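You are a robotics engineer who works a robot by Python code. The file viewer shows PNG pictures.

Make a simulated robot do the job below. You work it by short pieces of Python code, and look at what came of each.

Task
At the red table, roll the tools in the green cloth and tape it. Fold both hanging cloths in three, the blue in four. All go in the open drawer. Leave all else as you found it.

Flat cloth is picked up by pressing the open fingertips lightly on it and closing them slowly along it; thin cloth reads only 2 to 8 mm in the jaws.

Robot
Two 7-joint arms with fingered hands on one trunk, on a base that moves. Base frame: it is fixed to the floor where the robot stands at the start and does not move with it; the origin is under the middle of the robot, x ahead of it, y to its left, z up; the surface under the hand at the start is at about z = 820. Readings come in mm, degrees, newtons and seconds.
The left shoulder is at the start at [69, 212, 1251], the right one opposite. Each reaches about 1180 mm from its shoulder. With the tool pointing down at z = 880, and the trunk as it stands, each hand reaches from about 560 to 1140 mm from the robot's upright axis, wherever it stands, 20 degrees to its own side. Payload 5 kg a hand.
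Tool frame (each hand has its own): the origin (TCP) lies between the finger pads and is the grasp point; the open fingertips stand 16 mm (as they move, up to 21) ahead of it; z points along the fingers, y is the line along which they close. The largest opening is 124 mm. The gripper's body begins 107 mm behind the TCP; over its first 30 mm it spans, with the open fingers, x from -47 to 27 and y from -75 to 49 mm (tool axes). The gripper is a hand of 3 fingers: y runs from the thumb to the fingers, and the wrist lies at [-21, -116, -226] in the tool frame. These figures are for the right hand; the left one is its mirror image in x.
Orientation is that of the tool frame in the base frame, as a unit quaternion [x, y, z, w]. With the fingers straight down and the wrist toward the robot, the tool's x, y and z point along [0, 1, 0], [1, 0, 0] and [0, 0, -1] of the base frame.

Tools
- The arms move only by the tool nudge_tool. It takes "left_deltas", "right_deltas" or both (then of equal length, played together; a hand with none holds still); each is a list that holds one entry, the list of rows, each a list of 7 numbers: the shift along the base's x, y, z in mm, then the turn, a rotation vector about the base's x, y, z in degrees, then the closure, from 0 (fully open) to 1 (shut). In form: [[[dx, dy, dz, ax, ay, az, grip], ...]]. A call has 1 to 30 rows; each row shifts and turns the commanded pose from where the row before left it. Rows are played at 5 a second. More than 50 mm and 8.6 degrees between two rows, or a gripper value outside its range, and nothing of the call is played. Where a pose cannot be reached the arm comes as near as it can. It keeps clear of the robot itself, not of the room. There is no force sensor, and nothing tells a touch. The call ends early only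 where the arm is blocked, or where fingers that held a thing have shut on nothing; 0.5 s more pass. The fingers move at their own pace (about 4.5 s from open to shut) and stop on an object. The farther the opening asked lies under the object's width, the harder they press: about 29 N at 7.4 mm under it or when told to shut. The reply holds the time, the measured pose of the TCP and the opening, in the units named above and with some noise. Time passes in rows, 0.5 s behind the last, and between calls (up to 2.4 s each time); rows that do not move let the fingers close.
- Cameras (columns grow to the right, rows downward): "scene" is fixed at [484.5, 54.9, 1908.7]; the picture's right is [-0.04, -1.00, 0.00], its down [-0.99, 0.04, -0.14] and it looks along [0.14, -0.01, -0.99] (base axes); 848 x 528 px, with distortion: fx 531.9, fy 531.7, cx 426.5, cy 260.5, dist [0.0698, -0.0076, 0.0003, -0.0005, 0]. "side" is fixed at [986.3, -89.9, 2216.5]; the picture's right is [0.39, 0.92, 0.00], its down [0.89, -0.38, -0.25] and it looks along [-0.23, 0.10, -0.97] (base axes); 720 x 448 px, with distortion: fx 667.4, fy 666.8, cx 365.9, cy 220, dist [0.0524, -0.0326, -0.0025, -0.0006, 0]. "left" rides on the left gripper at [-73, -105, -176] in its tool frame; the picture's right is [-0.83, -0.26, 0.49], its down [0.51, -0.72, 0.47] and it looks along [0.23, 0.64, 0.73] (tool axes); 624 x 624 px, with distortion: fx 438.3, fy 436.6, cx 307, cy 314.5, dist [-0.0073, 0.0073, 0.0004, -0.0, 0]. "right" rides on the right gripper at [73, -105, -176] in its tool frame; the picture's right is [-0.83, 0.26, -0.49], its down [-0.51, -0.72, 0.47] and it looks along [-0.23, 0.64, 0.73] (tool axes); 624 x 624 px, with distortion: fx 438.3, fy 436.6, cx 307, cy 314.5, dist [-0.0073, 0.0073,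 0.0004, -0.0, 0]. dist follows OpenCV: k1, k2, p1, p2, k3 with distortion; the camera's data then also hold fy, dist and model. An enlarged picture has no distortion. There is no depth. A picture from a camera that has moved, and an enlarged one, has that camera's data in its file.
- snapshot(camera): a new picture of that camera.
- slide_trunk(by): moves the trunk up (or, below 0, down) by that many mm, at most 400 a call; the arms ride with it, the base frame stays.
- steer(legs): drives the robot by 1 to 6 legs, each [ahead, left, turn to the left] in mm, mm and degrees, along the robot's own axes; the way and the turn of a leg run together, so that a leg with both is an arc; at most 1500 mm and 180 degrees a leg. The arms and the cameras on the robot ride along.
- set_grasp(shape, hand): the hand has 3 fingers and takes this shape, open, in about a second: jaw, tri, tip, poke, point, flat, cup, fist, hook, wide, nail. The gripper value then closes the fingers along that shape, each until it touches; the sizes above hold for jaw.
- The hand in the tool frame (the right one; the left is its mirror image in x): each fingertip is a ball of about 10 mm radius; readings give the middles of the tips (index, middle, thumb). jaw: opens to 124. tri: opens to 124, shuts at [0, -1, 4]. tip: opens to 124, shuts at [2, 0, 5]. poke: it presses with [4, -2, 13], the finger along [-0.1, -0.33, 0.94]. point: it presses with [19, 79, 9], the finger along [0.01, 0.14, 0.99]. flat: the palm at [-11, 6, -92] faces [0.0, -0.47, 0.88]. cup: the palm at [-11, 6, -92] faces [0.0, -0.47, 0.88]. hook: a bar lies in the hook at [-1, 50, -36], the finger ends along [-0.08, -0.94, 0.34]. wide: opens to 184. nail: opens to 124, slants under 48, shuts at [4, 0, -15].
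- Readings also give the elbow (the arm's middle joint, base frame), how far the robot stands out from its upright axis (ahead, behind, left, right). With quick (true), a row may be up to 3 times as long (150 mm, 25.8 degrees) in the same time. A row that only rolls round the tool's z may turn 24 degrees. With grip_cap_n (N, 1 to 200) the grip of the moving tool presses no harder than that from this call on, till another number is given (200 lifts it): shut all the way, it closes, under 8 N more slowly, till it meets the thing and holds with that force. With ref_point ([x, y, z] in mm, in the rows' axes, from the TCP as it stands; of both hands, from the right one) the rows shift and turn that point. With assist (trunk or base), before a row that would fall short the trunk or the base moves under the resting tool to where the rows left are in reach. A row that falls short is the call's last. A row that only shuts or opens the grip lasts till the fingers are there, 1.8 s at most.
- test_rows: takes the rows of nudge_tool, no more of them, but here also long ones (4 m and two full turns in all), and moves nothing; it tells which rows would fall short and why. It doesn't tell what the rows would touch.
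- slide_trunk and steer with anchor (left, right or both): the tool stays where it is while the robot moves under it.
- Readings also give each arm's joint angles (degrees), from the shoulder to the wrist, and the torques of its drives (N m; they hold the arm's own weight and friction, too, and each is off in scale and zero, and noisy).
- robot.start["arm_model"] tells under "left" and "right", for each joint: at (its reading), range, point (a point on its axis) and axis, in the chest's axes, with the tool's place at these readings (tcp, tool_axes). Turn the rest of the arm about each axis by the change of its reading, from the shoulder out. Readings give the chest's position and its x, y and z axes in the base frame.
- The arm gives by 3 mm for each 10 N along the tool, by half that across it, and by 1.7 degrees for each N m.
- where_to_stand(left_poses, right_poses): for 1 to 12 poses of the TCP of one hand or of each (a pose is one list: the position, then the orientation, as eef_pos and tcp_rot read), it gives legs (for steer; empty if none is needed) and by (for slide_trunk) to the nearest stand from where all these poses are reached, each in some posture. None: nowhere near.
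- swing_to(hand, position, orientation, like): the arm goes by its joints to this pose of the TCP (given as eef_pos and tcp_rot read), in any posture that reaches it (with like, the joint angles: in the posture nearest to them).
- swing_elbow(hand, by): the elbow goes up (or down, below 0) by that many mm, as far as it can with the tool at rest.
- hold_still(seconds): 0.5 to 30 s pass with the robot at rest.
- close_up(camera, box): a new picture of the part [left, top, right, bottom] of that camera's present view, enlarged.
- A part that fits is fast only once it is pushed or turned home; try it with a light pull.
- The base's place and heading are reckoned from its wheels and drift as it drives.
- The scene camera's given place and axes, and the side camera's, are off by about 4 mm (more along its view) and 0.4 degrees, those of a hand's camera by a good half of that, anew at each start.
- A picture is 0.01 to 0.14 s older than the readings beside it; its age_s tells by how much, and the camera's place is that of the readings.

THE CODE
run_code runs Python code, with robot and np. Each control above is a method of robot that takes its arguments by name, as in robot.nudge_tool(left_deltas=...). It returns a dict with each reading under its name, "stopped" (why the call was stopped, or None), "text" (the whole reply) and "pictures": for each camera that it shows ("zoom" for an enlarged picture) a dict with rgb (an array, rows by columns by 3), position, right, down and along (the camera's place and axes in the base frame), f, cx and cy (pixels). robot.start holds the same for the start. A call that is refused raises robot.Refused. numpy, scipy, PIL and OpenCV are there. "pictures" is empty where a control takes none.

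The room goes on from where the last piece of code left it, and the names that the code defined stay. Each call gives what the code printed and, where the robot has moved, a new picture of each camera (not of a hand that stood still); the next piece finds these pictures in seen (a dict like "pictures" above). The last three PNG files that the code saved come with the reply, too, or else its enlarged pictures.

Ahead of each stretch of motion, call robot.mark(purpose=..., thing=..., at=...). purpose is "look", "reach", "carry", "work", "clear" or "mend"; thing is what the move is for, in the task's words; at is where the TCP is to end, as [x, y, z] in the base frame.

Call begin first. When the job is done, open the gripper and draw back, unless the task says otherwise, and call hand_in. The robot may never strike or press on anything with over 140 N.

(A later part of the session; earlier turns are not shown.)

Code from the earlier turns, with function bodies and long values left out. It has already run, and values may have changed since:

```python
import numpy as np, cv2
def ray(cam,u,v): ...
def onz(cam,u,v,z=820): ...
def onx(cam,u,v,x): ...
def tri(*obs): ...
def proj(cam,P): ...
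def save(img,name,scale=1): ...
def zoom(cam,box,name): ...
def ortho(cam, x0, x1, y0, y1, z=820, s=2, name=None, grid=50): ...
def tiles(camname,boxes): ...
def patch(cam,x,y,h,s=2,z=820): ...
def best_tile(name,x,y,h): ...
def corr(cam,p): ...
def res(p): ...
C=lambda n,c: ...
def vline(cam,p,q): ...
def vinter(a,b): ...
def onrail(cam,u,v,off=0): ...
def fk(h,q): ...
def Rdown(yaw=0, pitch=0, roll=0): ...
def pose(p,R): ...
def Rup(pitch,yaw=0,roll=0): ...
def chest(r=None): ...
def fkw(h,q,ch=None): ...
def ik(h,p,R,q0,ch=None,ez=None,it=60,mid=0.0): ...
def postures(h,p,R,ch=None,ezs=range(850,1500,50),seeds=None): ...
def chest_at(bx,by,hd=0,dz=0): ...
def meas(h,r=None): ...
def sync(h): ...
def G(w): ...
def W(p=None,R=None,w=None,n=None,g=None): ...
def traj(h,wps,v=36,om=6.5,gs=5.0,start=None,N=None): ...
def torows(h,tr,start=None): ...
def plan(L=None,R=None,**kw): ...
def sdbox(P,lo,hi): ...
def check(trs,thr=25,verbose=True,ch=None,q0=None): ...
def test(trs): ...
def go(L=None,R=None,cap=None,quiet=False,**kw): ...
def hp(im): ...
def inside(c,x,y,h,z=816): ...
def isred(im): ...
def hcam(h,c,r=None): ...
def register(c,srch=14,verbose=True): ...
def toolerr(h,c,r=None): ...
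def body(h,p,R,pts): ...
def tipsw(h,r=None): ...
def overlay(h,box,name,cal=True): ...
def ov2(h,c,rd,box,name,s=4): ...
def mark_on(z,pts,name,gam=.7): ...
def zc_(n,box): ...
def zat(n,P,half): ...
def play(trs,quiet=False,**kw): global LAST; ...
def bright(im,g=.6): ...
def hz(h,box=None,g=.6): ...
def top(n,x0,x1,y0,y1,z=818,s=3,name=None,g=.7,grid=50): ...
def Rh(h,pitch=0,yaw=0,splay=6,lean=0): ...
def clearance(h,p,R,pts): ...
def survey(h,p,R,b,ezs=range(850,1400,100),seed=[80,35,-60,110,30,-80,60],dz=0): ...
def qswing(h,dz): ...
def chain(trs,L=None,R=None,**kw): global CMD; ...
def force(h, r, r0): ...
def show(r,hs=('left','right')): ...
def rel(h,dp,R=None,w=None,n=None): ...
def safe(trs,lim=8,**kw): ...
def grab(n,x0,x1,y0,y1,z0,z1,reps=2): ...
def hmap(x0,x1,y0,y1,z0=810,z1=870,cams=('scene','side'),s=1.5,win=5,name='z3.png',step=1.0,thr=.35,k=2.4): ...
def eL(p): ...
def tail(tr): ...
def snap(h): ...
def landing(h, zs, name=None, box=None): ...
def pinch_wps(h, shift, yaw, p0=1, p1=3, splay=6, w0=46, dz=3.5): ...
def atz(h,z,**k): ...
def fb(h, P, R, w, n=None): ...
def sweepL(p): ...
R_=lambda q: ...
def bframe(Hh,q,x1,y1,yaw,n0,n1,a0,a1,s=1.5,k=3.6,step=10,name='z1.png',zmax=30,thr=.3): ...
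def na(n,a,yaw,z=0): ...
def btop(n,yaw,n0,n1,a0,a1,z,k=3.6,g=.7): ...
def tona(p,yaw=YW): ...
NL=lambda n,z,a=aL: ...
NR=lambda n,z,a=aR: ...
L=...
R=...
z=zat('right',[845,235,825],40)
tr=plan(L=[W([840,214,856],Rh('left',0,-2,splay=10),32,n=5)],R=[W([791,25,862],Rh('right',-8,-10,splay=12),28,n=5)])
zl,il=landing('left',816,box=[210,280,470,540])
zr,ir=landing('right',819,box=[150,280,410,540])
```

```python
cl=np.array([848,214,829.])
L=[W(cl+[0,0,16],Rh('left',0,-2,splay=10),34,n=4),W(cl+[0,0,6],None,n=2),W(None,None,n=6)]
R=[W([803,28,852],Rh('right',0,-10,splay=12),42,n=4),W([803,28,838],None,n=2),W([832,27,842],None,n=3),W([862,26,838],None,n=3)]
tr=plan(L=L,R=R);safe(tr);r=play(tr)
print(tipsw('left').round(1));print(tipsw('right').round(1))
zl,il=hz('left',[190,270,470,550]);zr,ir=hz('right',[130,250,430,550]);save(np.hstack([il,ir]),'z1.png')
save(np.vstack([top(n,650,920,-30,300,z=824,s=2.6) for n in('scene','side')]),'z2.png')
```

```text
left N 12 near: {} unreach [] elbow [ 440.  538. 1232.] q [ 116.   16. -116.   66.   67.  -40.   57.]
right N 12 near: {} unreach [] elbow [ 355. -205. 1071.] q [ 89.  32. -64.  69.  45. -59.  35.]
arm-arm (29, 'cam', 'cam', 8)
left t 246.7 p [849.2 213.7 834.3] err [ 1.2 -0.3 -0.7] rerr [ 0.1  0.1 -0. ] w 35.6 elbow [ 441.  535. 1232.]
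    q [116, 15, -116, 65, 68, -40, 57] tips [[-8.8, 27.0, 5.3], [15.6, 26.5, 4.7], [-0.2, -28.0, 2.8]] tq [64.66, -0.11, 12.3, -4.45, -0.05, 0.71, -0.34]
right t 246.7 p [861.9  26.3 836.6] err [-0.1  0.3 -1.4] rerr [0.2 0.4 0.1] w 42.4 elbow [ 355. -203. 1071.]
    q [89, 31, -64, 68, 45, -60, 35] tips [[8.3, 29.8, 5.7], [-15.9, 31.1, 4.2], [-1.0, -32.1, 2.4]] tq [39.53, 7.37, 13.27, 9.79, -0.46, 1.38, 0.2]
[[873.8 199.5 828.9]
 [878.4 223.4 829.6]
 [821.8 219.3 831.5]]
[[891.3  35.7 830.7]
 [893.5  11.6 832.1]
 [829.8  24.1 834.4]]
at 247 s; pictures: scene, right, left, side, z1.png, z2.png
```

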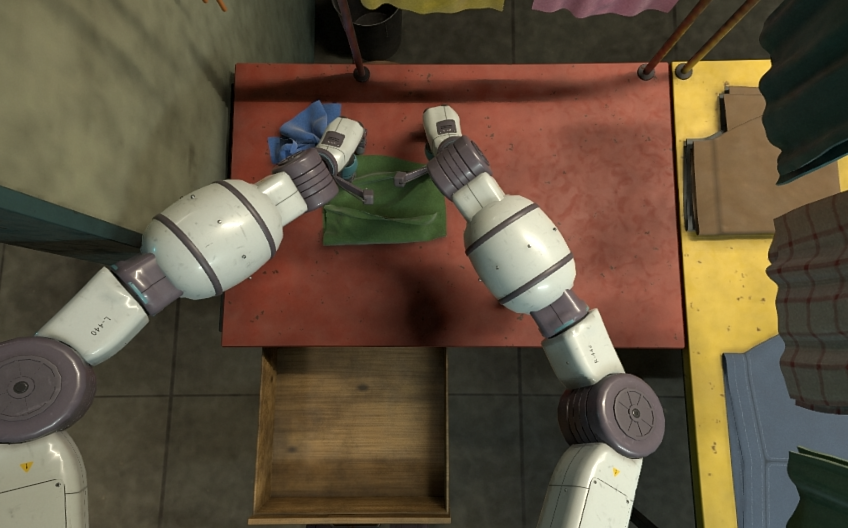

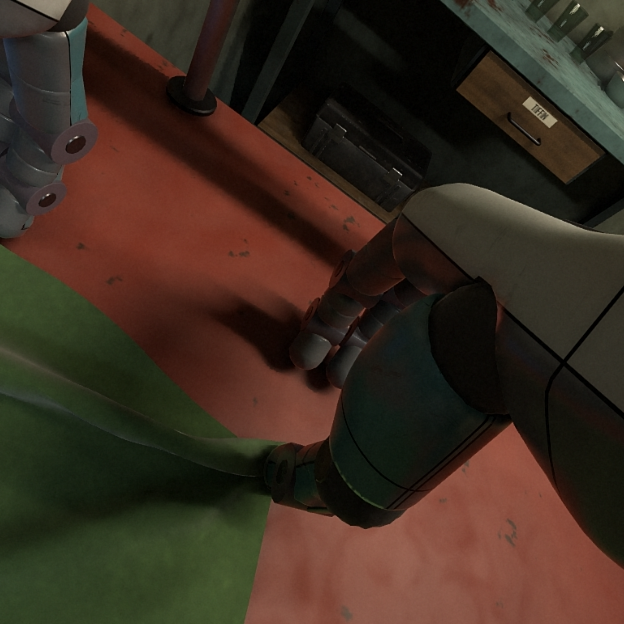

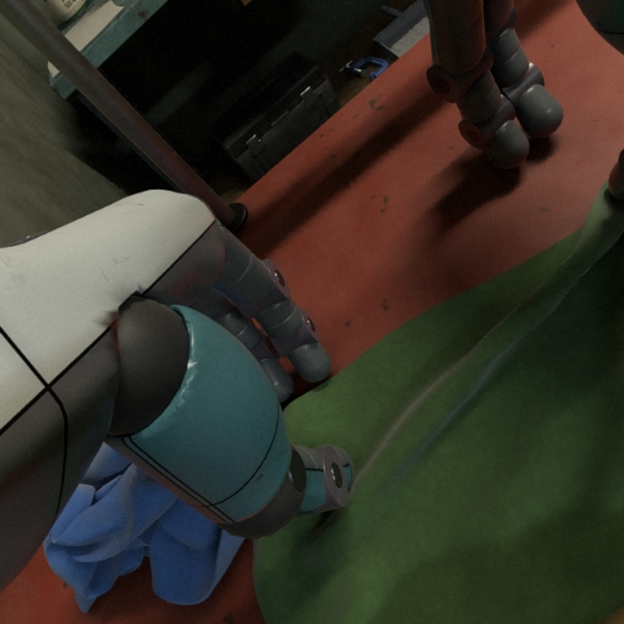

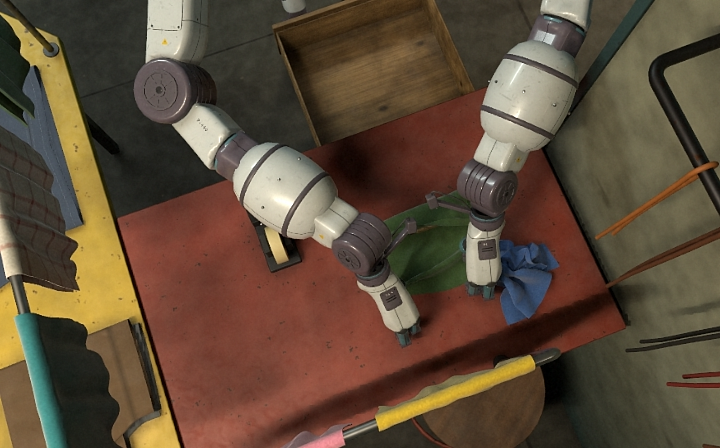

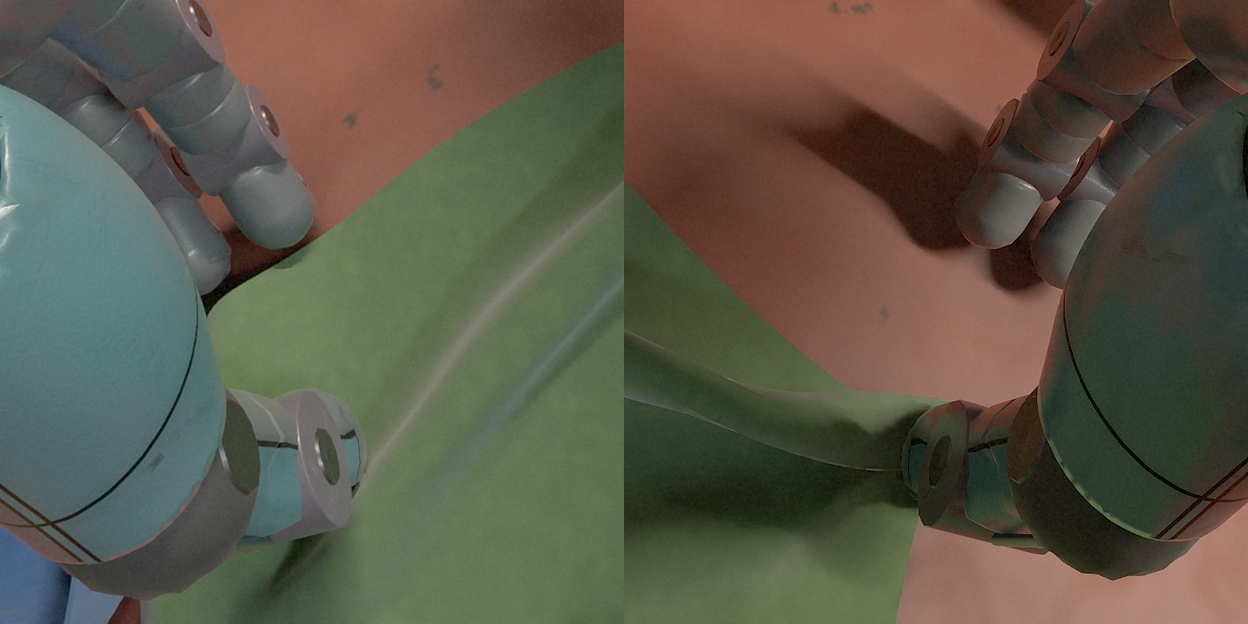

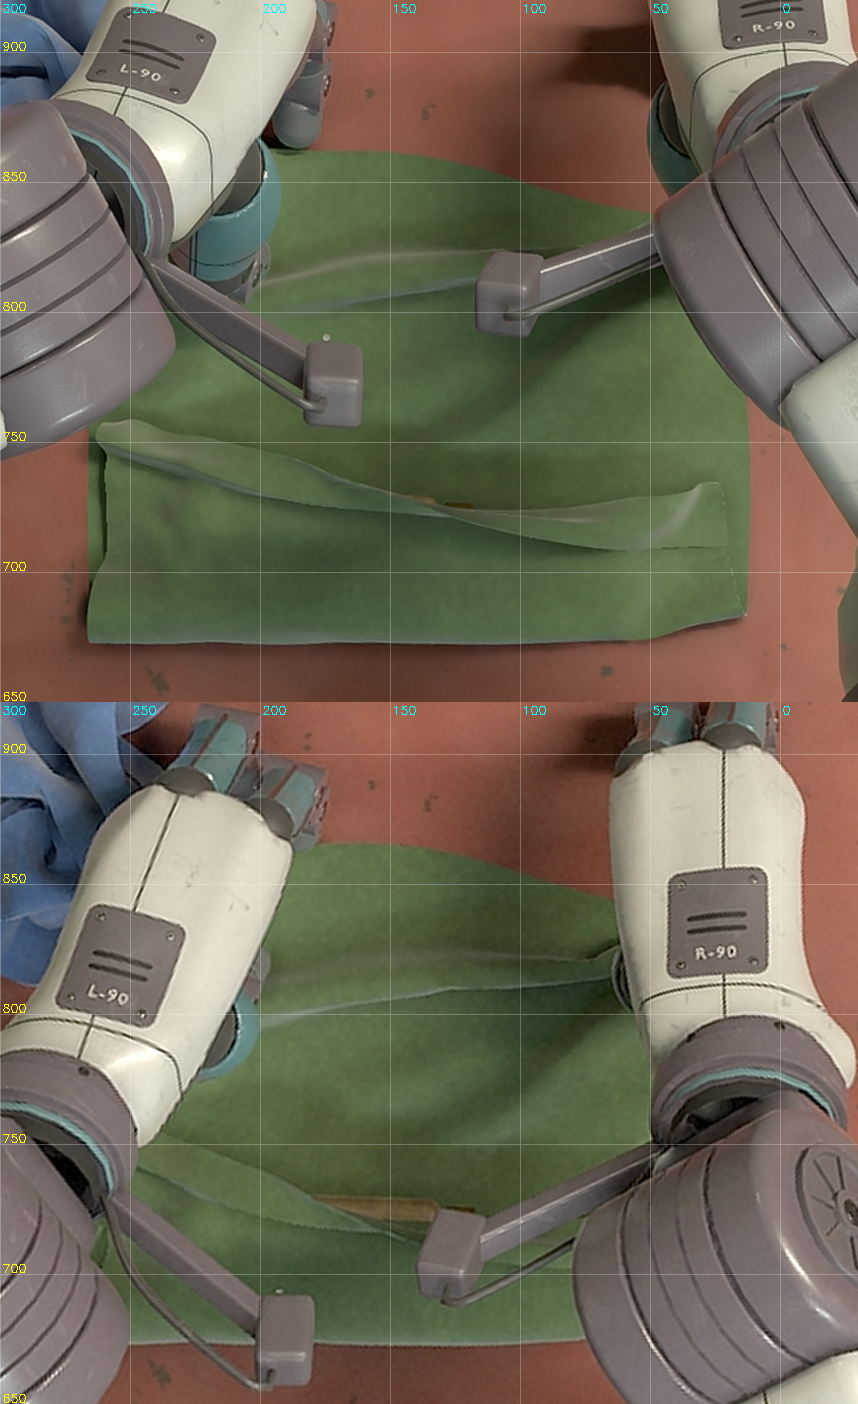

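```python
robot.mark(purpose='work',thing='green cloth',at=[830,215,870])
uL=na(1,0,-12);cr=np.array([862,26,833.])
L=[W(cl,Rh('left',0.5,-2,splay=10),35,n=2),W(cl+uL*1+[0,0,-1],Rh('left',1.5,-2,splay=10),16,n=7),W(cl+uL*2+[0,0,-3],Rh('left',3,-2,splay=10),0,n=6),W(None,None,n=2),W(cl+[-8,0,30],Rh('left',8,-2,splay=10),n=4)]
R=[W(cr+[-3,0,0],Rh('right',0.5,-10,splay=12),42,n=2),W(cr+[-14,0,-1],Rh('right',1,-10,splay=12),16,n=7),W(cr+[-21,0,-2],Rh('right',2,-10,splay=12),0,n=6),W(None,None,n=2),W(cr+[-30,0,28],Rh('right',8,-10,splay=12),n=4)]
tr=plan(L=L,R=R);safe(tr);r=play(tr)
zl,il=hz('left',[190,240,560,610]);zr,ir=hz('right',[60,240,430,610]);save(np.hstack([il,ir]),'z1.png')
save(np.vstack([top(n,650,920,-30,300,z=835,s=2.6) for n in('scene','side')]),'z2.png')
```

```text
left N 21 near: {} unreach [] elbow [ 435.  565. 1248.] q [ 118.   19. -117.   75.   50.  -40.   73.]
right N 21 near: {} unreach [] elbow [ 323. -246. 1063.] q [ 86.  37. -64.  82.  35. -59.  44.]
arm-arm (26, 'cam', 'cam', 20)
left t 251.6 p [840.7 214.1 858.5] err [ 0.7  0.1 -0.5] rerr [ 0. -0.  0.] w 2.3 elbow [ 435.  563. 1249.]
    q [118, 19, -117, 75, 50, -40, 73] tips [[-7.9, 10.9, 3.9], [15.4, 6.2, 1.9], [-0.5, -5.0, 0.6]] tq [62.74, -0.51, 12.94, -4.18, -0.34, 0.44, -0.32]
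right t 251.6 p [831.5  25.9 860.7] err [-0.5 -0.1 -0.3] rerr [0.2 0.2 0. ] w 0.0 elbow [ 323. -247. 1064.]
    q [86, 37, -64, 82, 35, -59, 44] tips [[9.1, 8.1, 6.4], [-16.1, 5.9, 5.3], [0.5, -6.2, 4.3]] tq [38.76, 8.49, 14.98, 8.6, -0.7, 1.23, 0.15]
STOPPED stopped in row 21 (right hand): the held thing left the tool; the commanded pose is now the measured one ['stopped in row 21 (right hand): the held thing left the tool; the commanded pose is now the measured one']
at 252 s; pictures: scene, right, left, side, z1.png, z2.png
```

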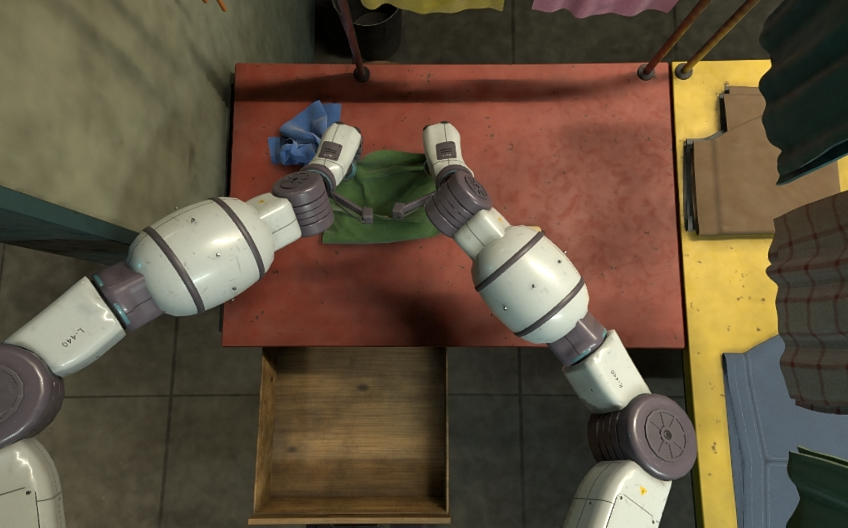

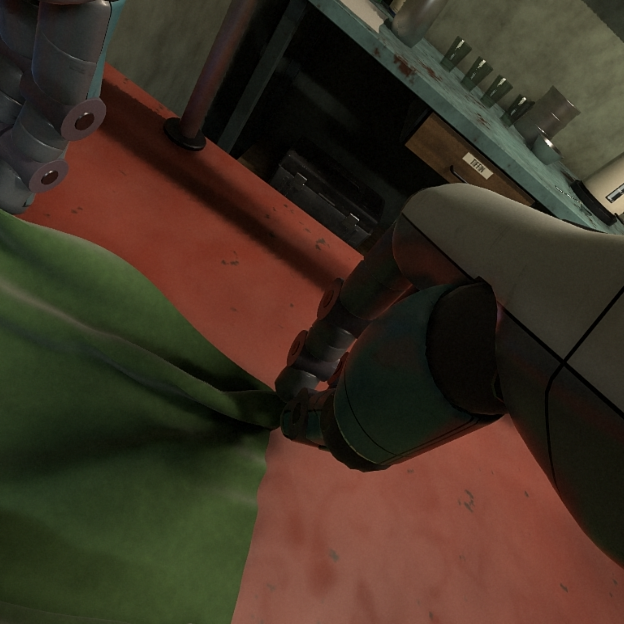

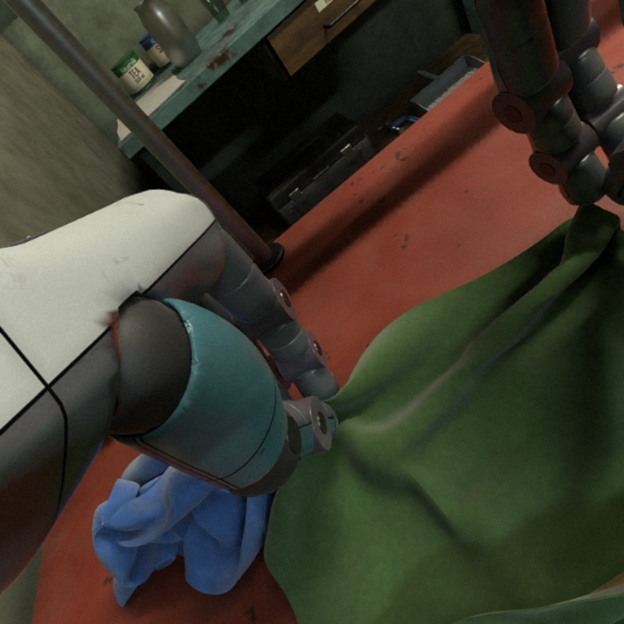

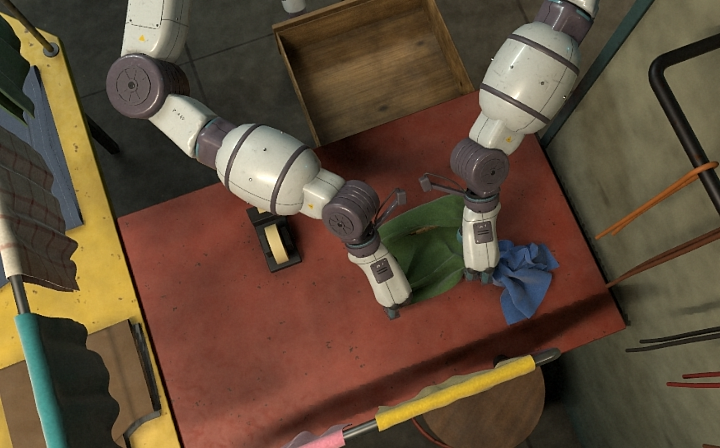

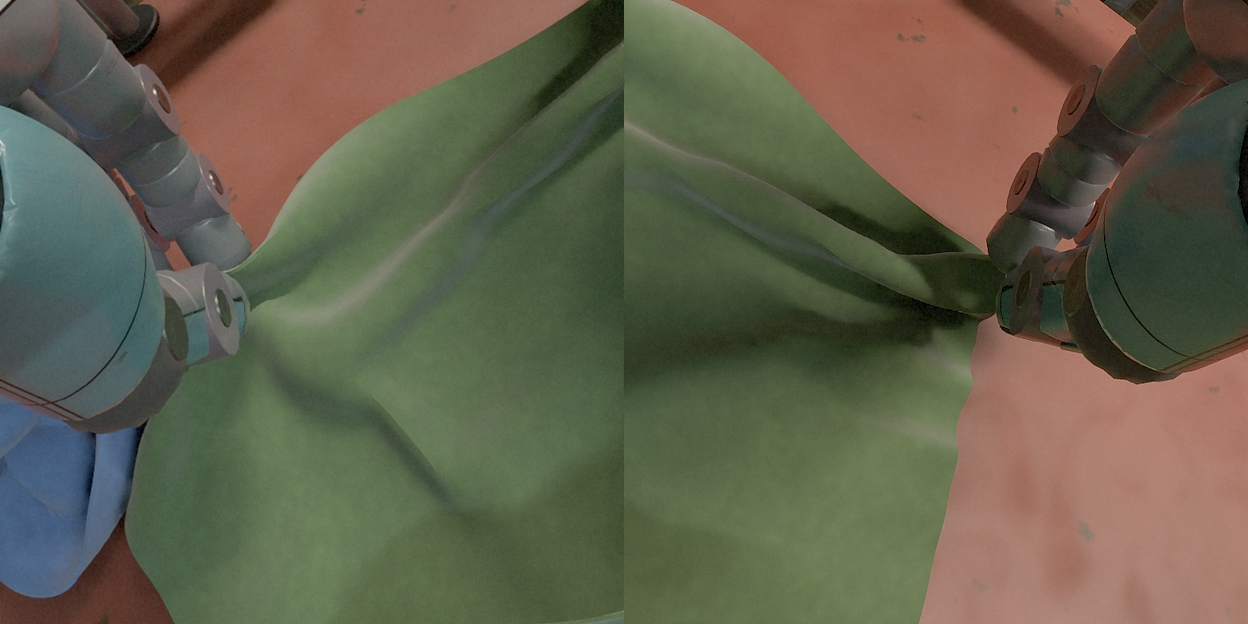

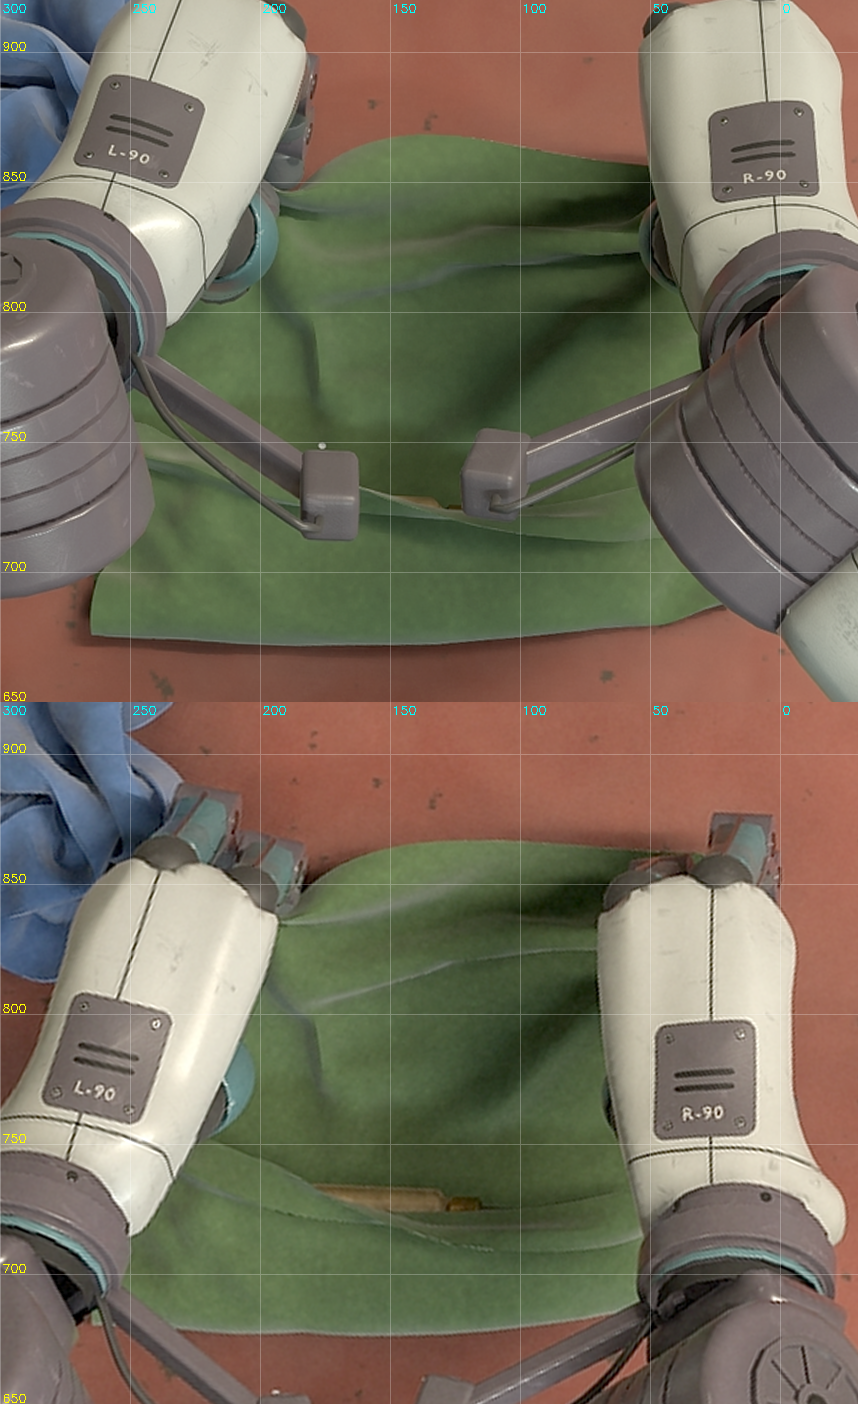

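```python
za=zat('left',[835,40,838],45);zb=zat('right',[835,40,835],60)
save(np.hstack([bright(za['rgb'],.5),bright(zb['rgb'],.5)]),'z1.png')
print(tipsw('right').round(1))
```

```text
[[840.1  35.2 855.2]
 [838.6   9.9 856.6]
 [825.9  26.1 855.6]]
at 255 s; pictures: z1.png
```

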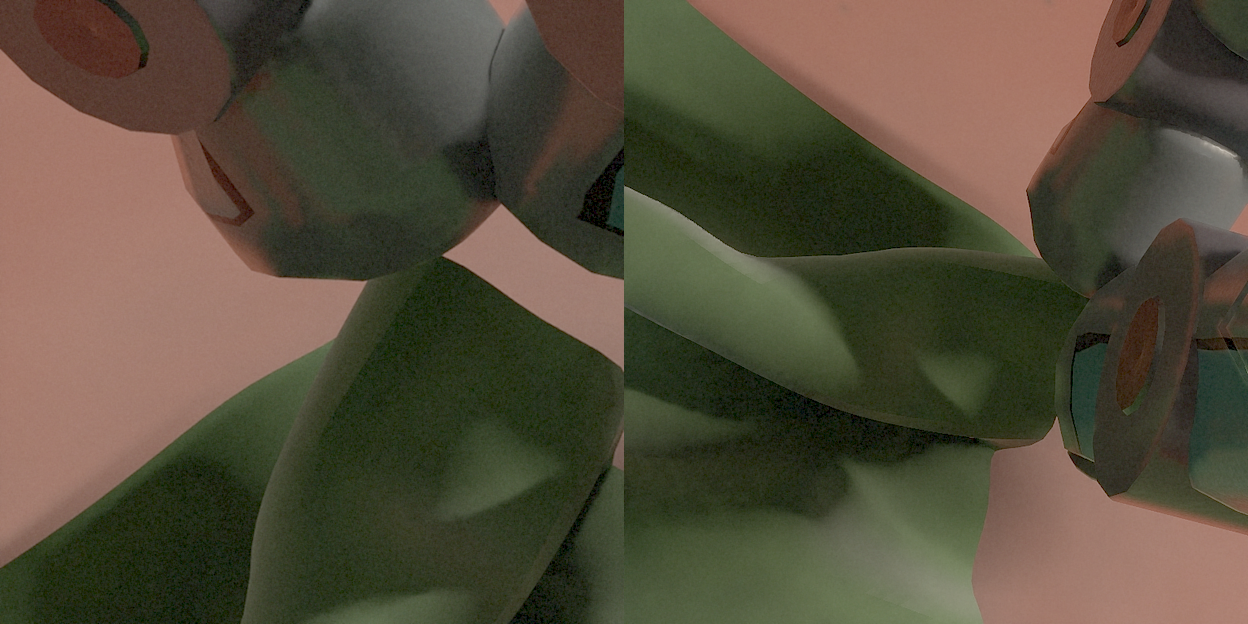

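```python
print(tri((za,500,470),(zb,336,380)),tri((za,445,258),(zb,455,275)))
for p in [(370,450),(350,600),(300,180),(150,70)]:print(p,onz(zb,*p,818).round(1))
```

```text
(array([872. ,  15.9, 776.2]), [1.6, 1.6]) (array([878.3,  13.1, 798.2]), [0.5, 0.5])
(370, 450) [835.7  23.7 818. ]
(350, 600) [819.2  20.5 818. ]
(300, 180) [861.9  42.3 818. ]
(150, 70) [864.1  63.4 818. ]
at 255 s; pictures: none, as the robot has not moved
```

```python
robot.mark(purpose='mend',thing='green cloth',at=[856,42,833])
cr=np.array([843,41,834.5]);Rr=lambda p:Rh('right',p,-12,splay=12)
R=[W(cr+[-2,0,24],Rr(2),40,n=7),W(cr+[0,0,8],Rr(-1),42,n=2),W(cr,Rr(-1.5),n=2)]
tr=plan(R=R);safe(tr);r=play(tr)
print(tipsw('right').round(1))
zr,ir=hz('right',[130,250,430,550]);za=zat('left',[845,45,828],70);save(np.hstack([bright(za['rgb'],.5),ir]),'z1.png')
```

```text
right N 11 near: {} unreach [] elbow [ 351. -207. 1067.] q [ 88.  32. -65.  72.  43. -63.  40.]
arm-arm (18, 'cam', 'cam', 4)
right t 257.2 p [842.8  41.5 834.3] err [-0.2  0.5 -0.2] rerr [-0.1 -0.2  0.1] w 42.1 elbow [ 351. -206. 1064.]
    q [88, 32, -64, 72, 43, -63, 40] tips [[8.7, 31.3, 4.9], [-16.1, 31.8, 5.7], [-0.3, -31.2, 2.9]] tq [39.46, 6.38, 13.7, 9.79, -0.53, 1.29, 0.22]
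[[874.   50.3 828.7]
 [874.5  25.5 827.8]
 [811.5  41.2 832.1]]
at 257 s; pictures: scene, right, side, z1.png
```

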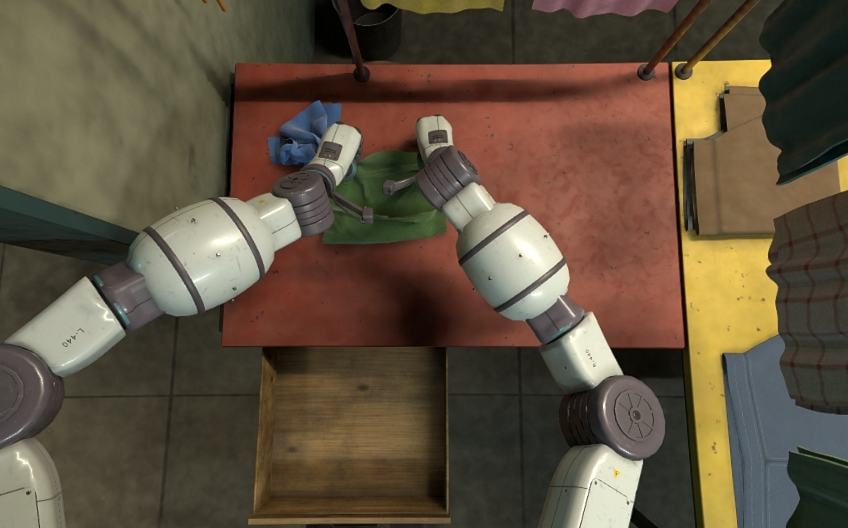

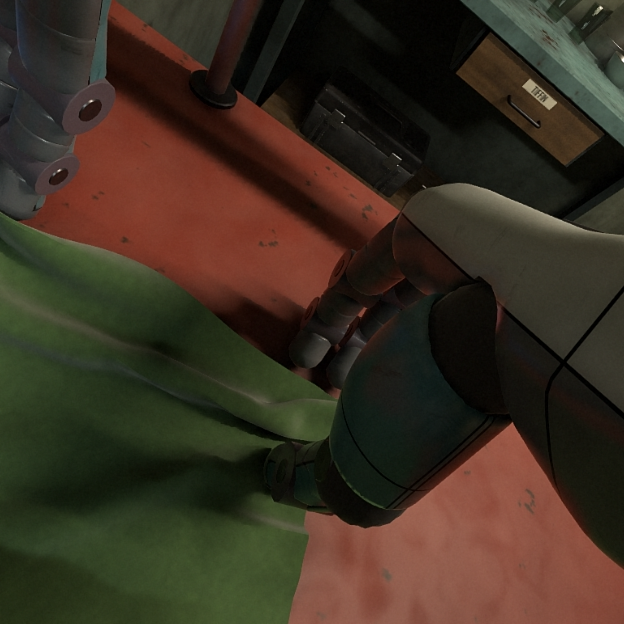

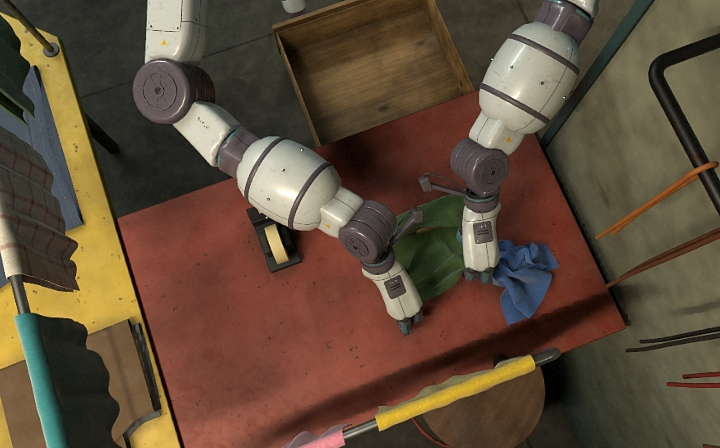

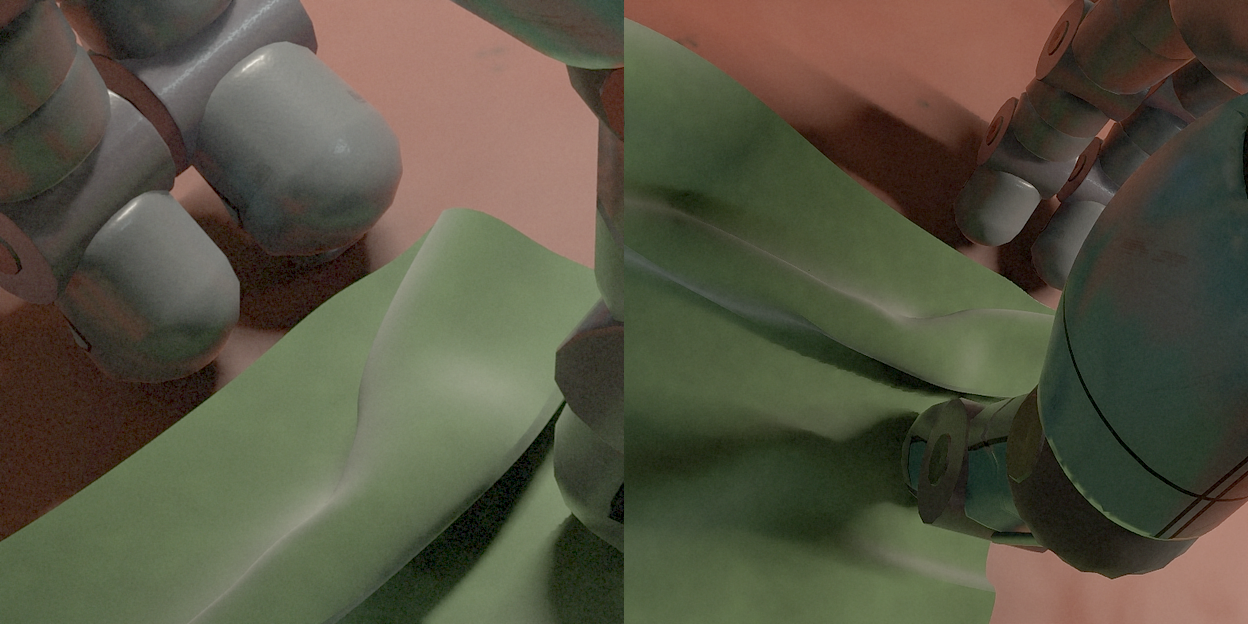

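```python
R=[W(cr+[4,0,-2],Rr(0),18,n=7),W(cr+[7,0,-4],Rr(2),0,n=6),W(None,None,n=2),W(cr+[-8,-2,26],Rr(8),n=4)]
tr=plan(R=R);safe(tr);r=play(tr)
zl,il=hz('left',[190,160,620,590]);zr,ir=hz('right',[60,240,430,610]);save(np.hstack([il,ir]),'z1.png')
```

```text
right N 19 near: {} unreach [] elbow [ 330. -234. 1060.] q [ 86.  36. -64.  82.  33. -61.  47.]
arm-arm (9, 'cam', 'cam', 18)
right t 261.5 p [835.1  39.1 861.1] err [0.1 0.1 0.6] rerr [-0.1 -0.   0.2] w 0.0 elbow [ 330. -236. 1062.]
    q [86, 36, -65, 82, 33, -61, 47] tips [[12.1, 9.7, 5.2], [-14.2, 3.0, 1.5], [1.8, -5.3, 1.8]] tq [38.24, 7.09, 13.93, 8.59, -0.79, 1.1, 0.26]
at 262 s; pictures: scene, right, side, z1.png
```

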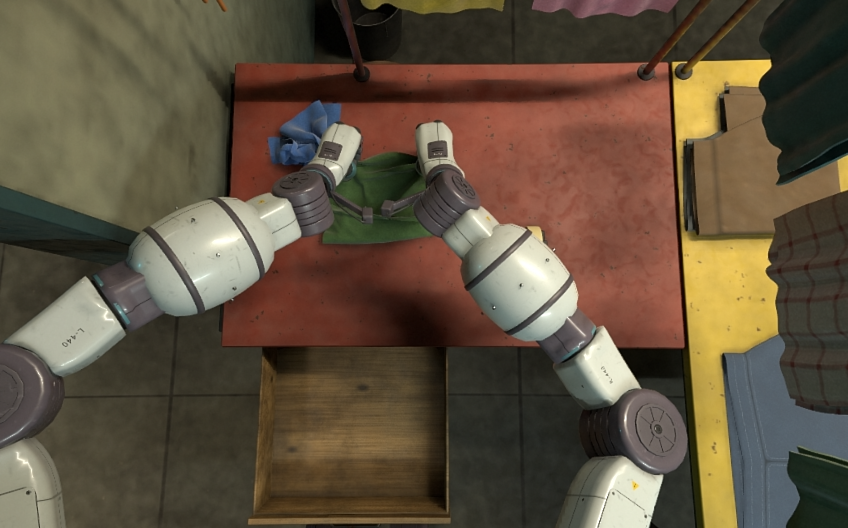

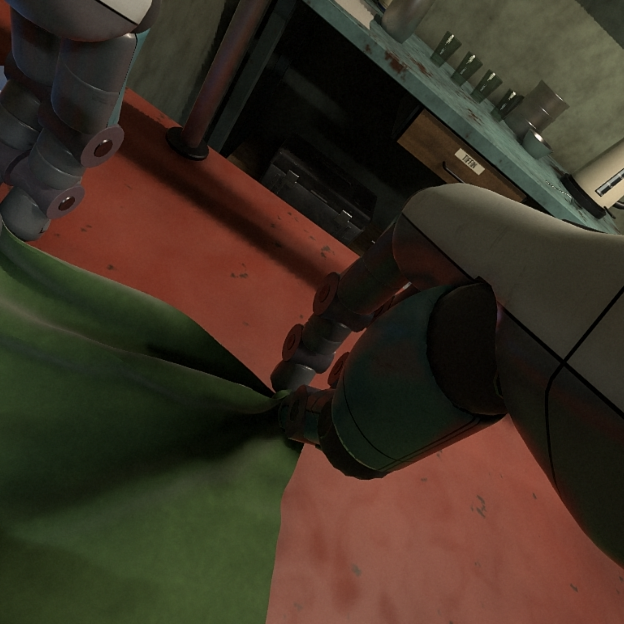

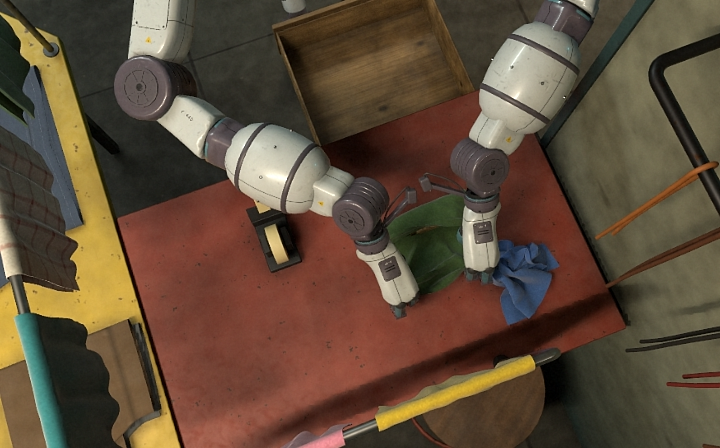

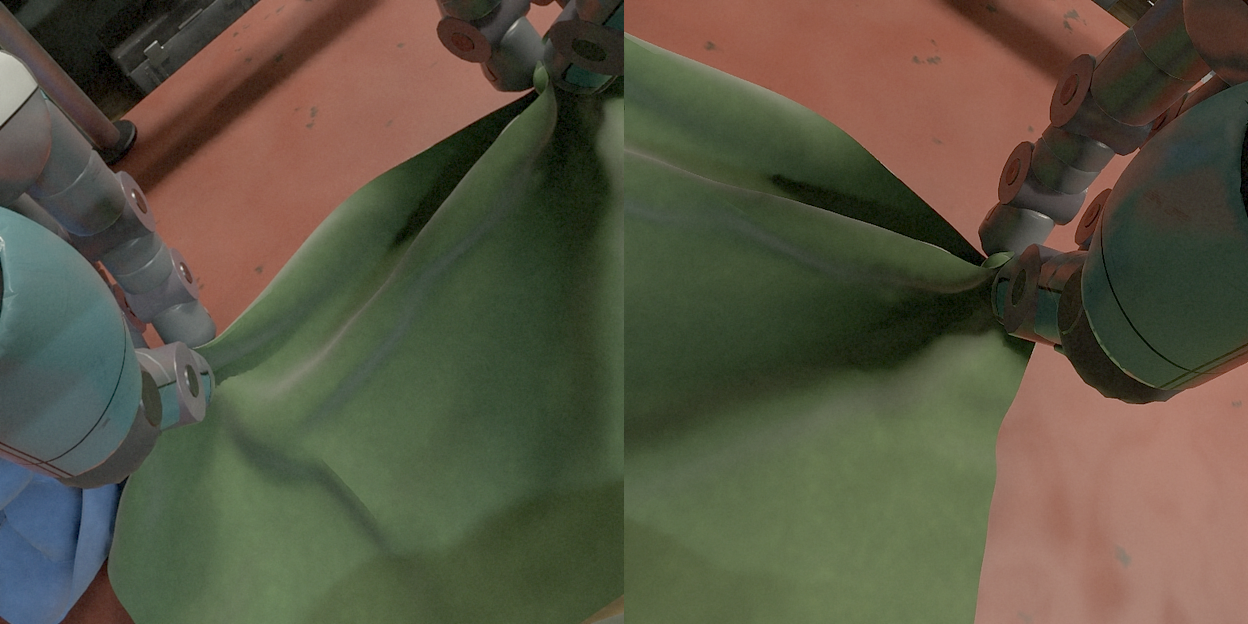

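```python
robot.mark(purpose='work',thing='green cloth',at=[640,214,838])
Rl=lambda p,y=-3:Rh('left',p,y,splay=10);Rr=lambda p,y=-3:Rh('right',p,y,splay=12)
L=[W([815,214,898],Rl(12),n=3),W([765,215,928],Rl(16),n=3),W([710,216,930],Rl(20),n=3),W([662,217,900],Rl(24),n=3),W([640,217,862],Rl(26),n=3),W([638,217,842],Rl(26),n=2)]
R=[W([810,37,896],Rr(12,-6),n=3),W([762,37,921],Rr(16),n=3),W([712,37,922],Rr(20),n=3),W([668,37,896],Rr(24),n=3),W([648,37,862],Rr(26),n=3),W([646,37,844],Rr(26),n=2)]
tr=plan(L=L,R=R);safe(tr);r=play(tr)
zl,il=hz('left',[190,200,610,620]);zr,ir=hz('right',[10,200,430,620]);save(np.hstack([il,ir]),'z1.png')
save(np.vstack([top(n,590,800,-30,300,z=832,s=3) for n in('scene','side')]),'z2.png')
_=hmap(600,790,-20,290,k=3,win=2.5,thr=.3,z1=865)
```

```text
left N 17 near: {} unreach [] elbow [ 396.  659. 1201.] q [ 112.   31. -119.  114.    4.  -69.  105.]
right N 17 near: {} unreach [] elbow [ 181. -351. 1029.] q [ 67.  54. -64. 117.   2. -56.  66.]
arm-arm (13, 'cam', 'cam', 0)
left t 265.4 p [637.6 216.7 842.4] err [-0.4 -0.3  0.4] rerr [ 0.   0.2 -0.2] w 2.1 elbow [ 395.  660. 1201.]
    q [112, 31, -118, 114, 4, -68, 104] tips [[-8.3, 11.9, 4.8], [15.4, 6.2, 1.9], [-0.5, -5.0, 0.6]] tq [49.7, 0.88, 13.22, 3.26, -0.96, -0.16, -0.28]
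right t 265.4 p [646.   36.9 844.4] err [-0.  -0.1  0.4] rerr [0.1 0.1 0. ] w 0.0 elbow [ 181. -351. 1030.]
    q [67, 54, -64, 118, 2, -56, 66] tips [[17.7, 6.5, 4.7], [-14.6, 3.8, 2.4], [0.3, -3.9, 0.7]] tq [24.55, 16.89, 13.39, 11.01, -1.22, 0.66, 0.18]
at 265 s; pictures: scene, right, left, side, z1.png, z2.png, z3.png
```

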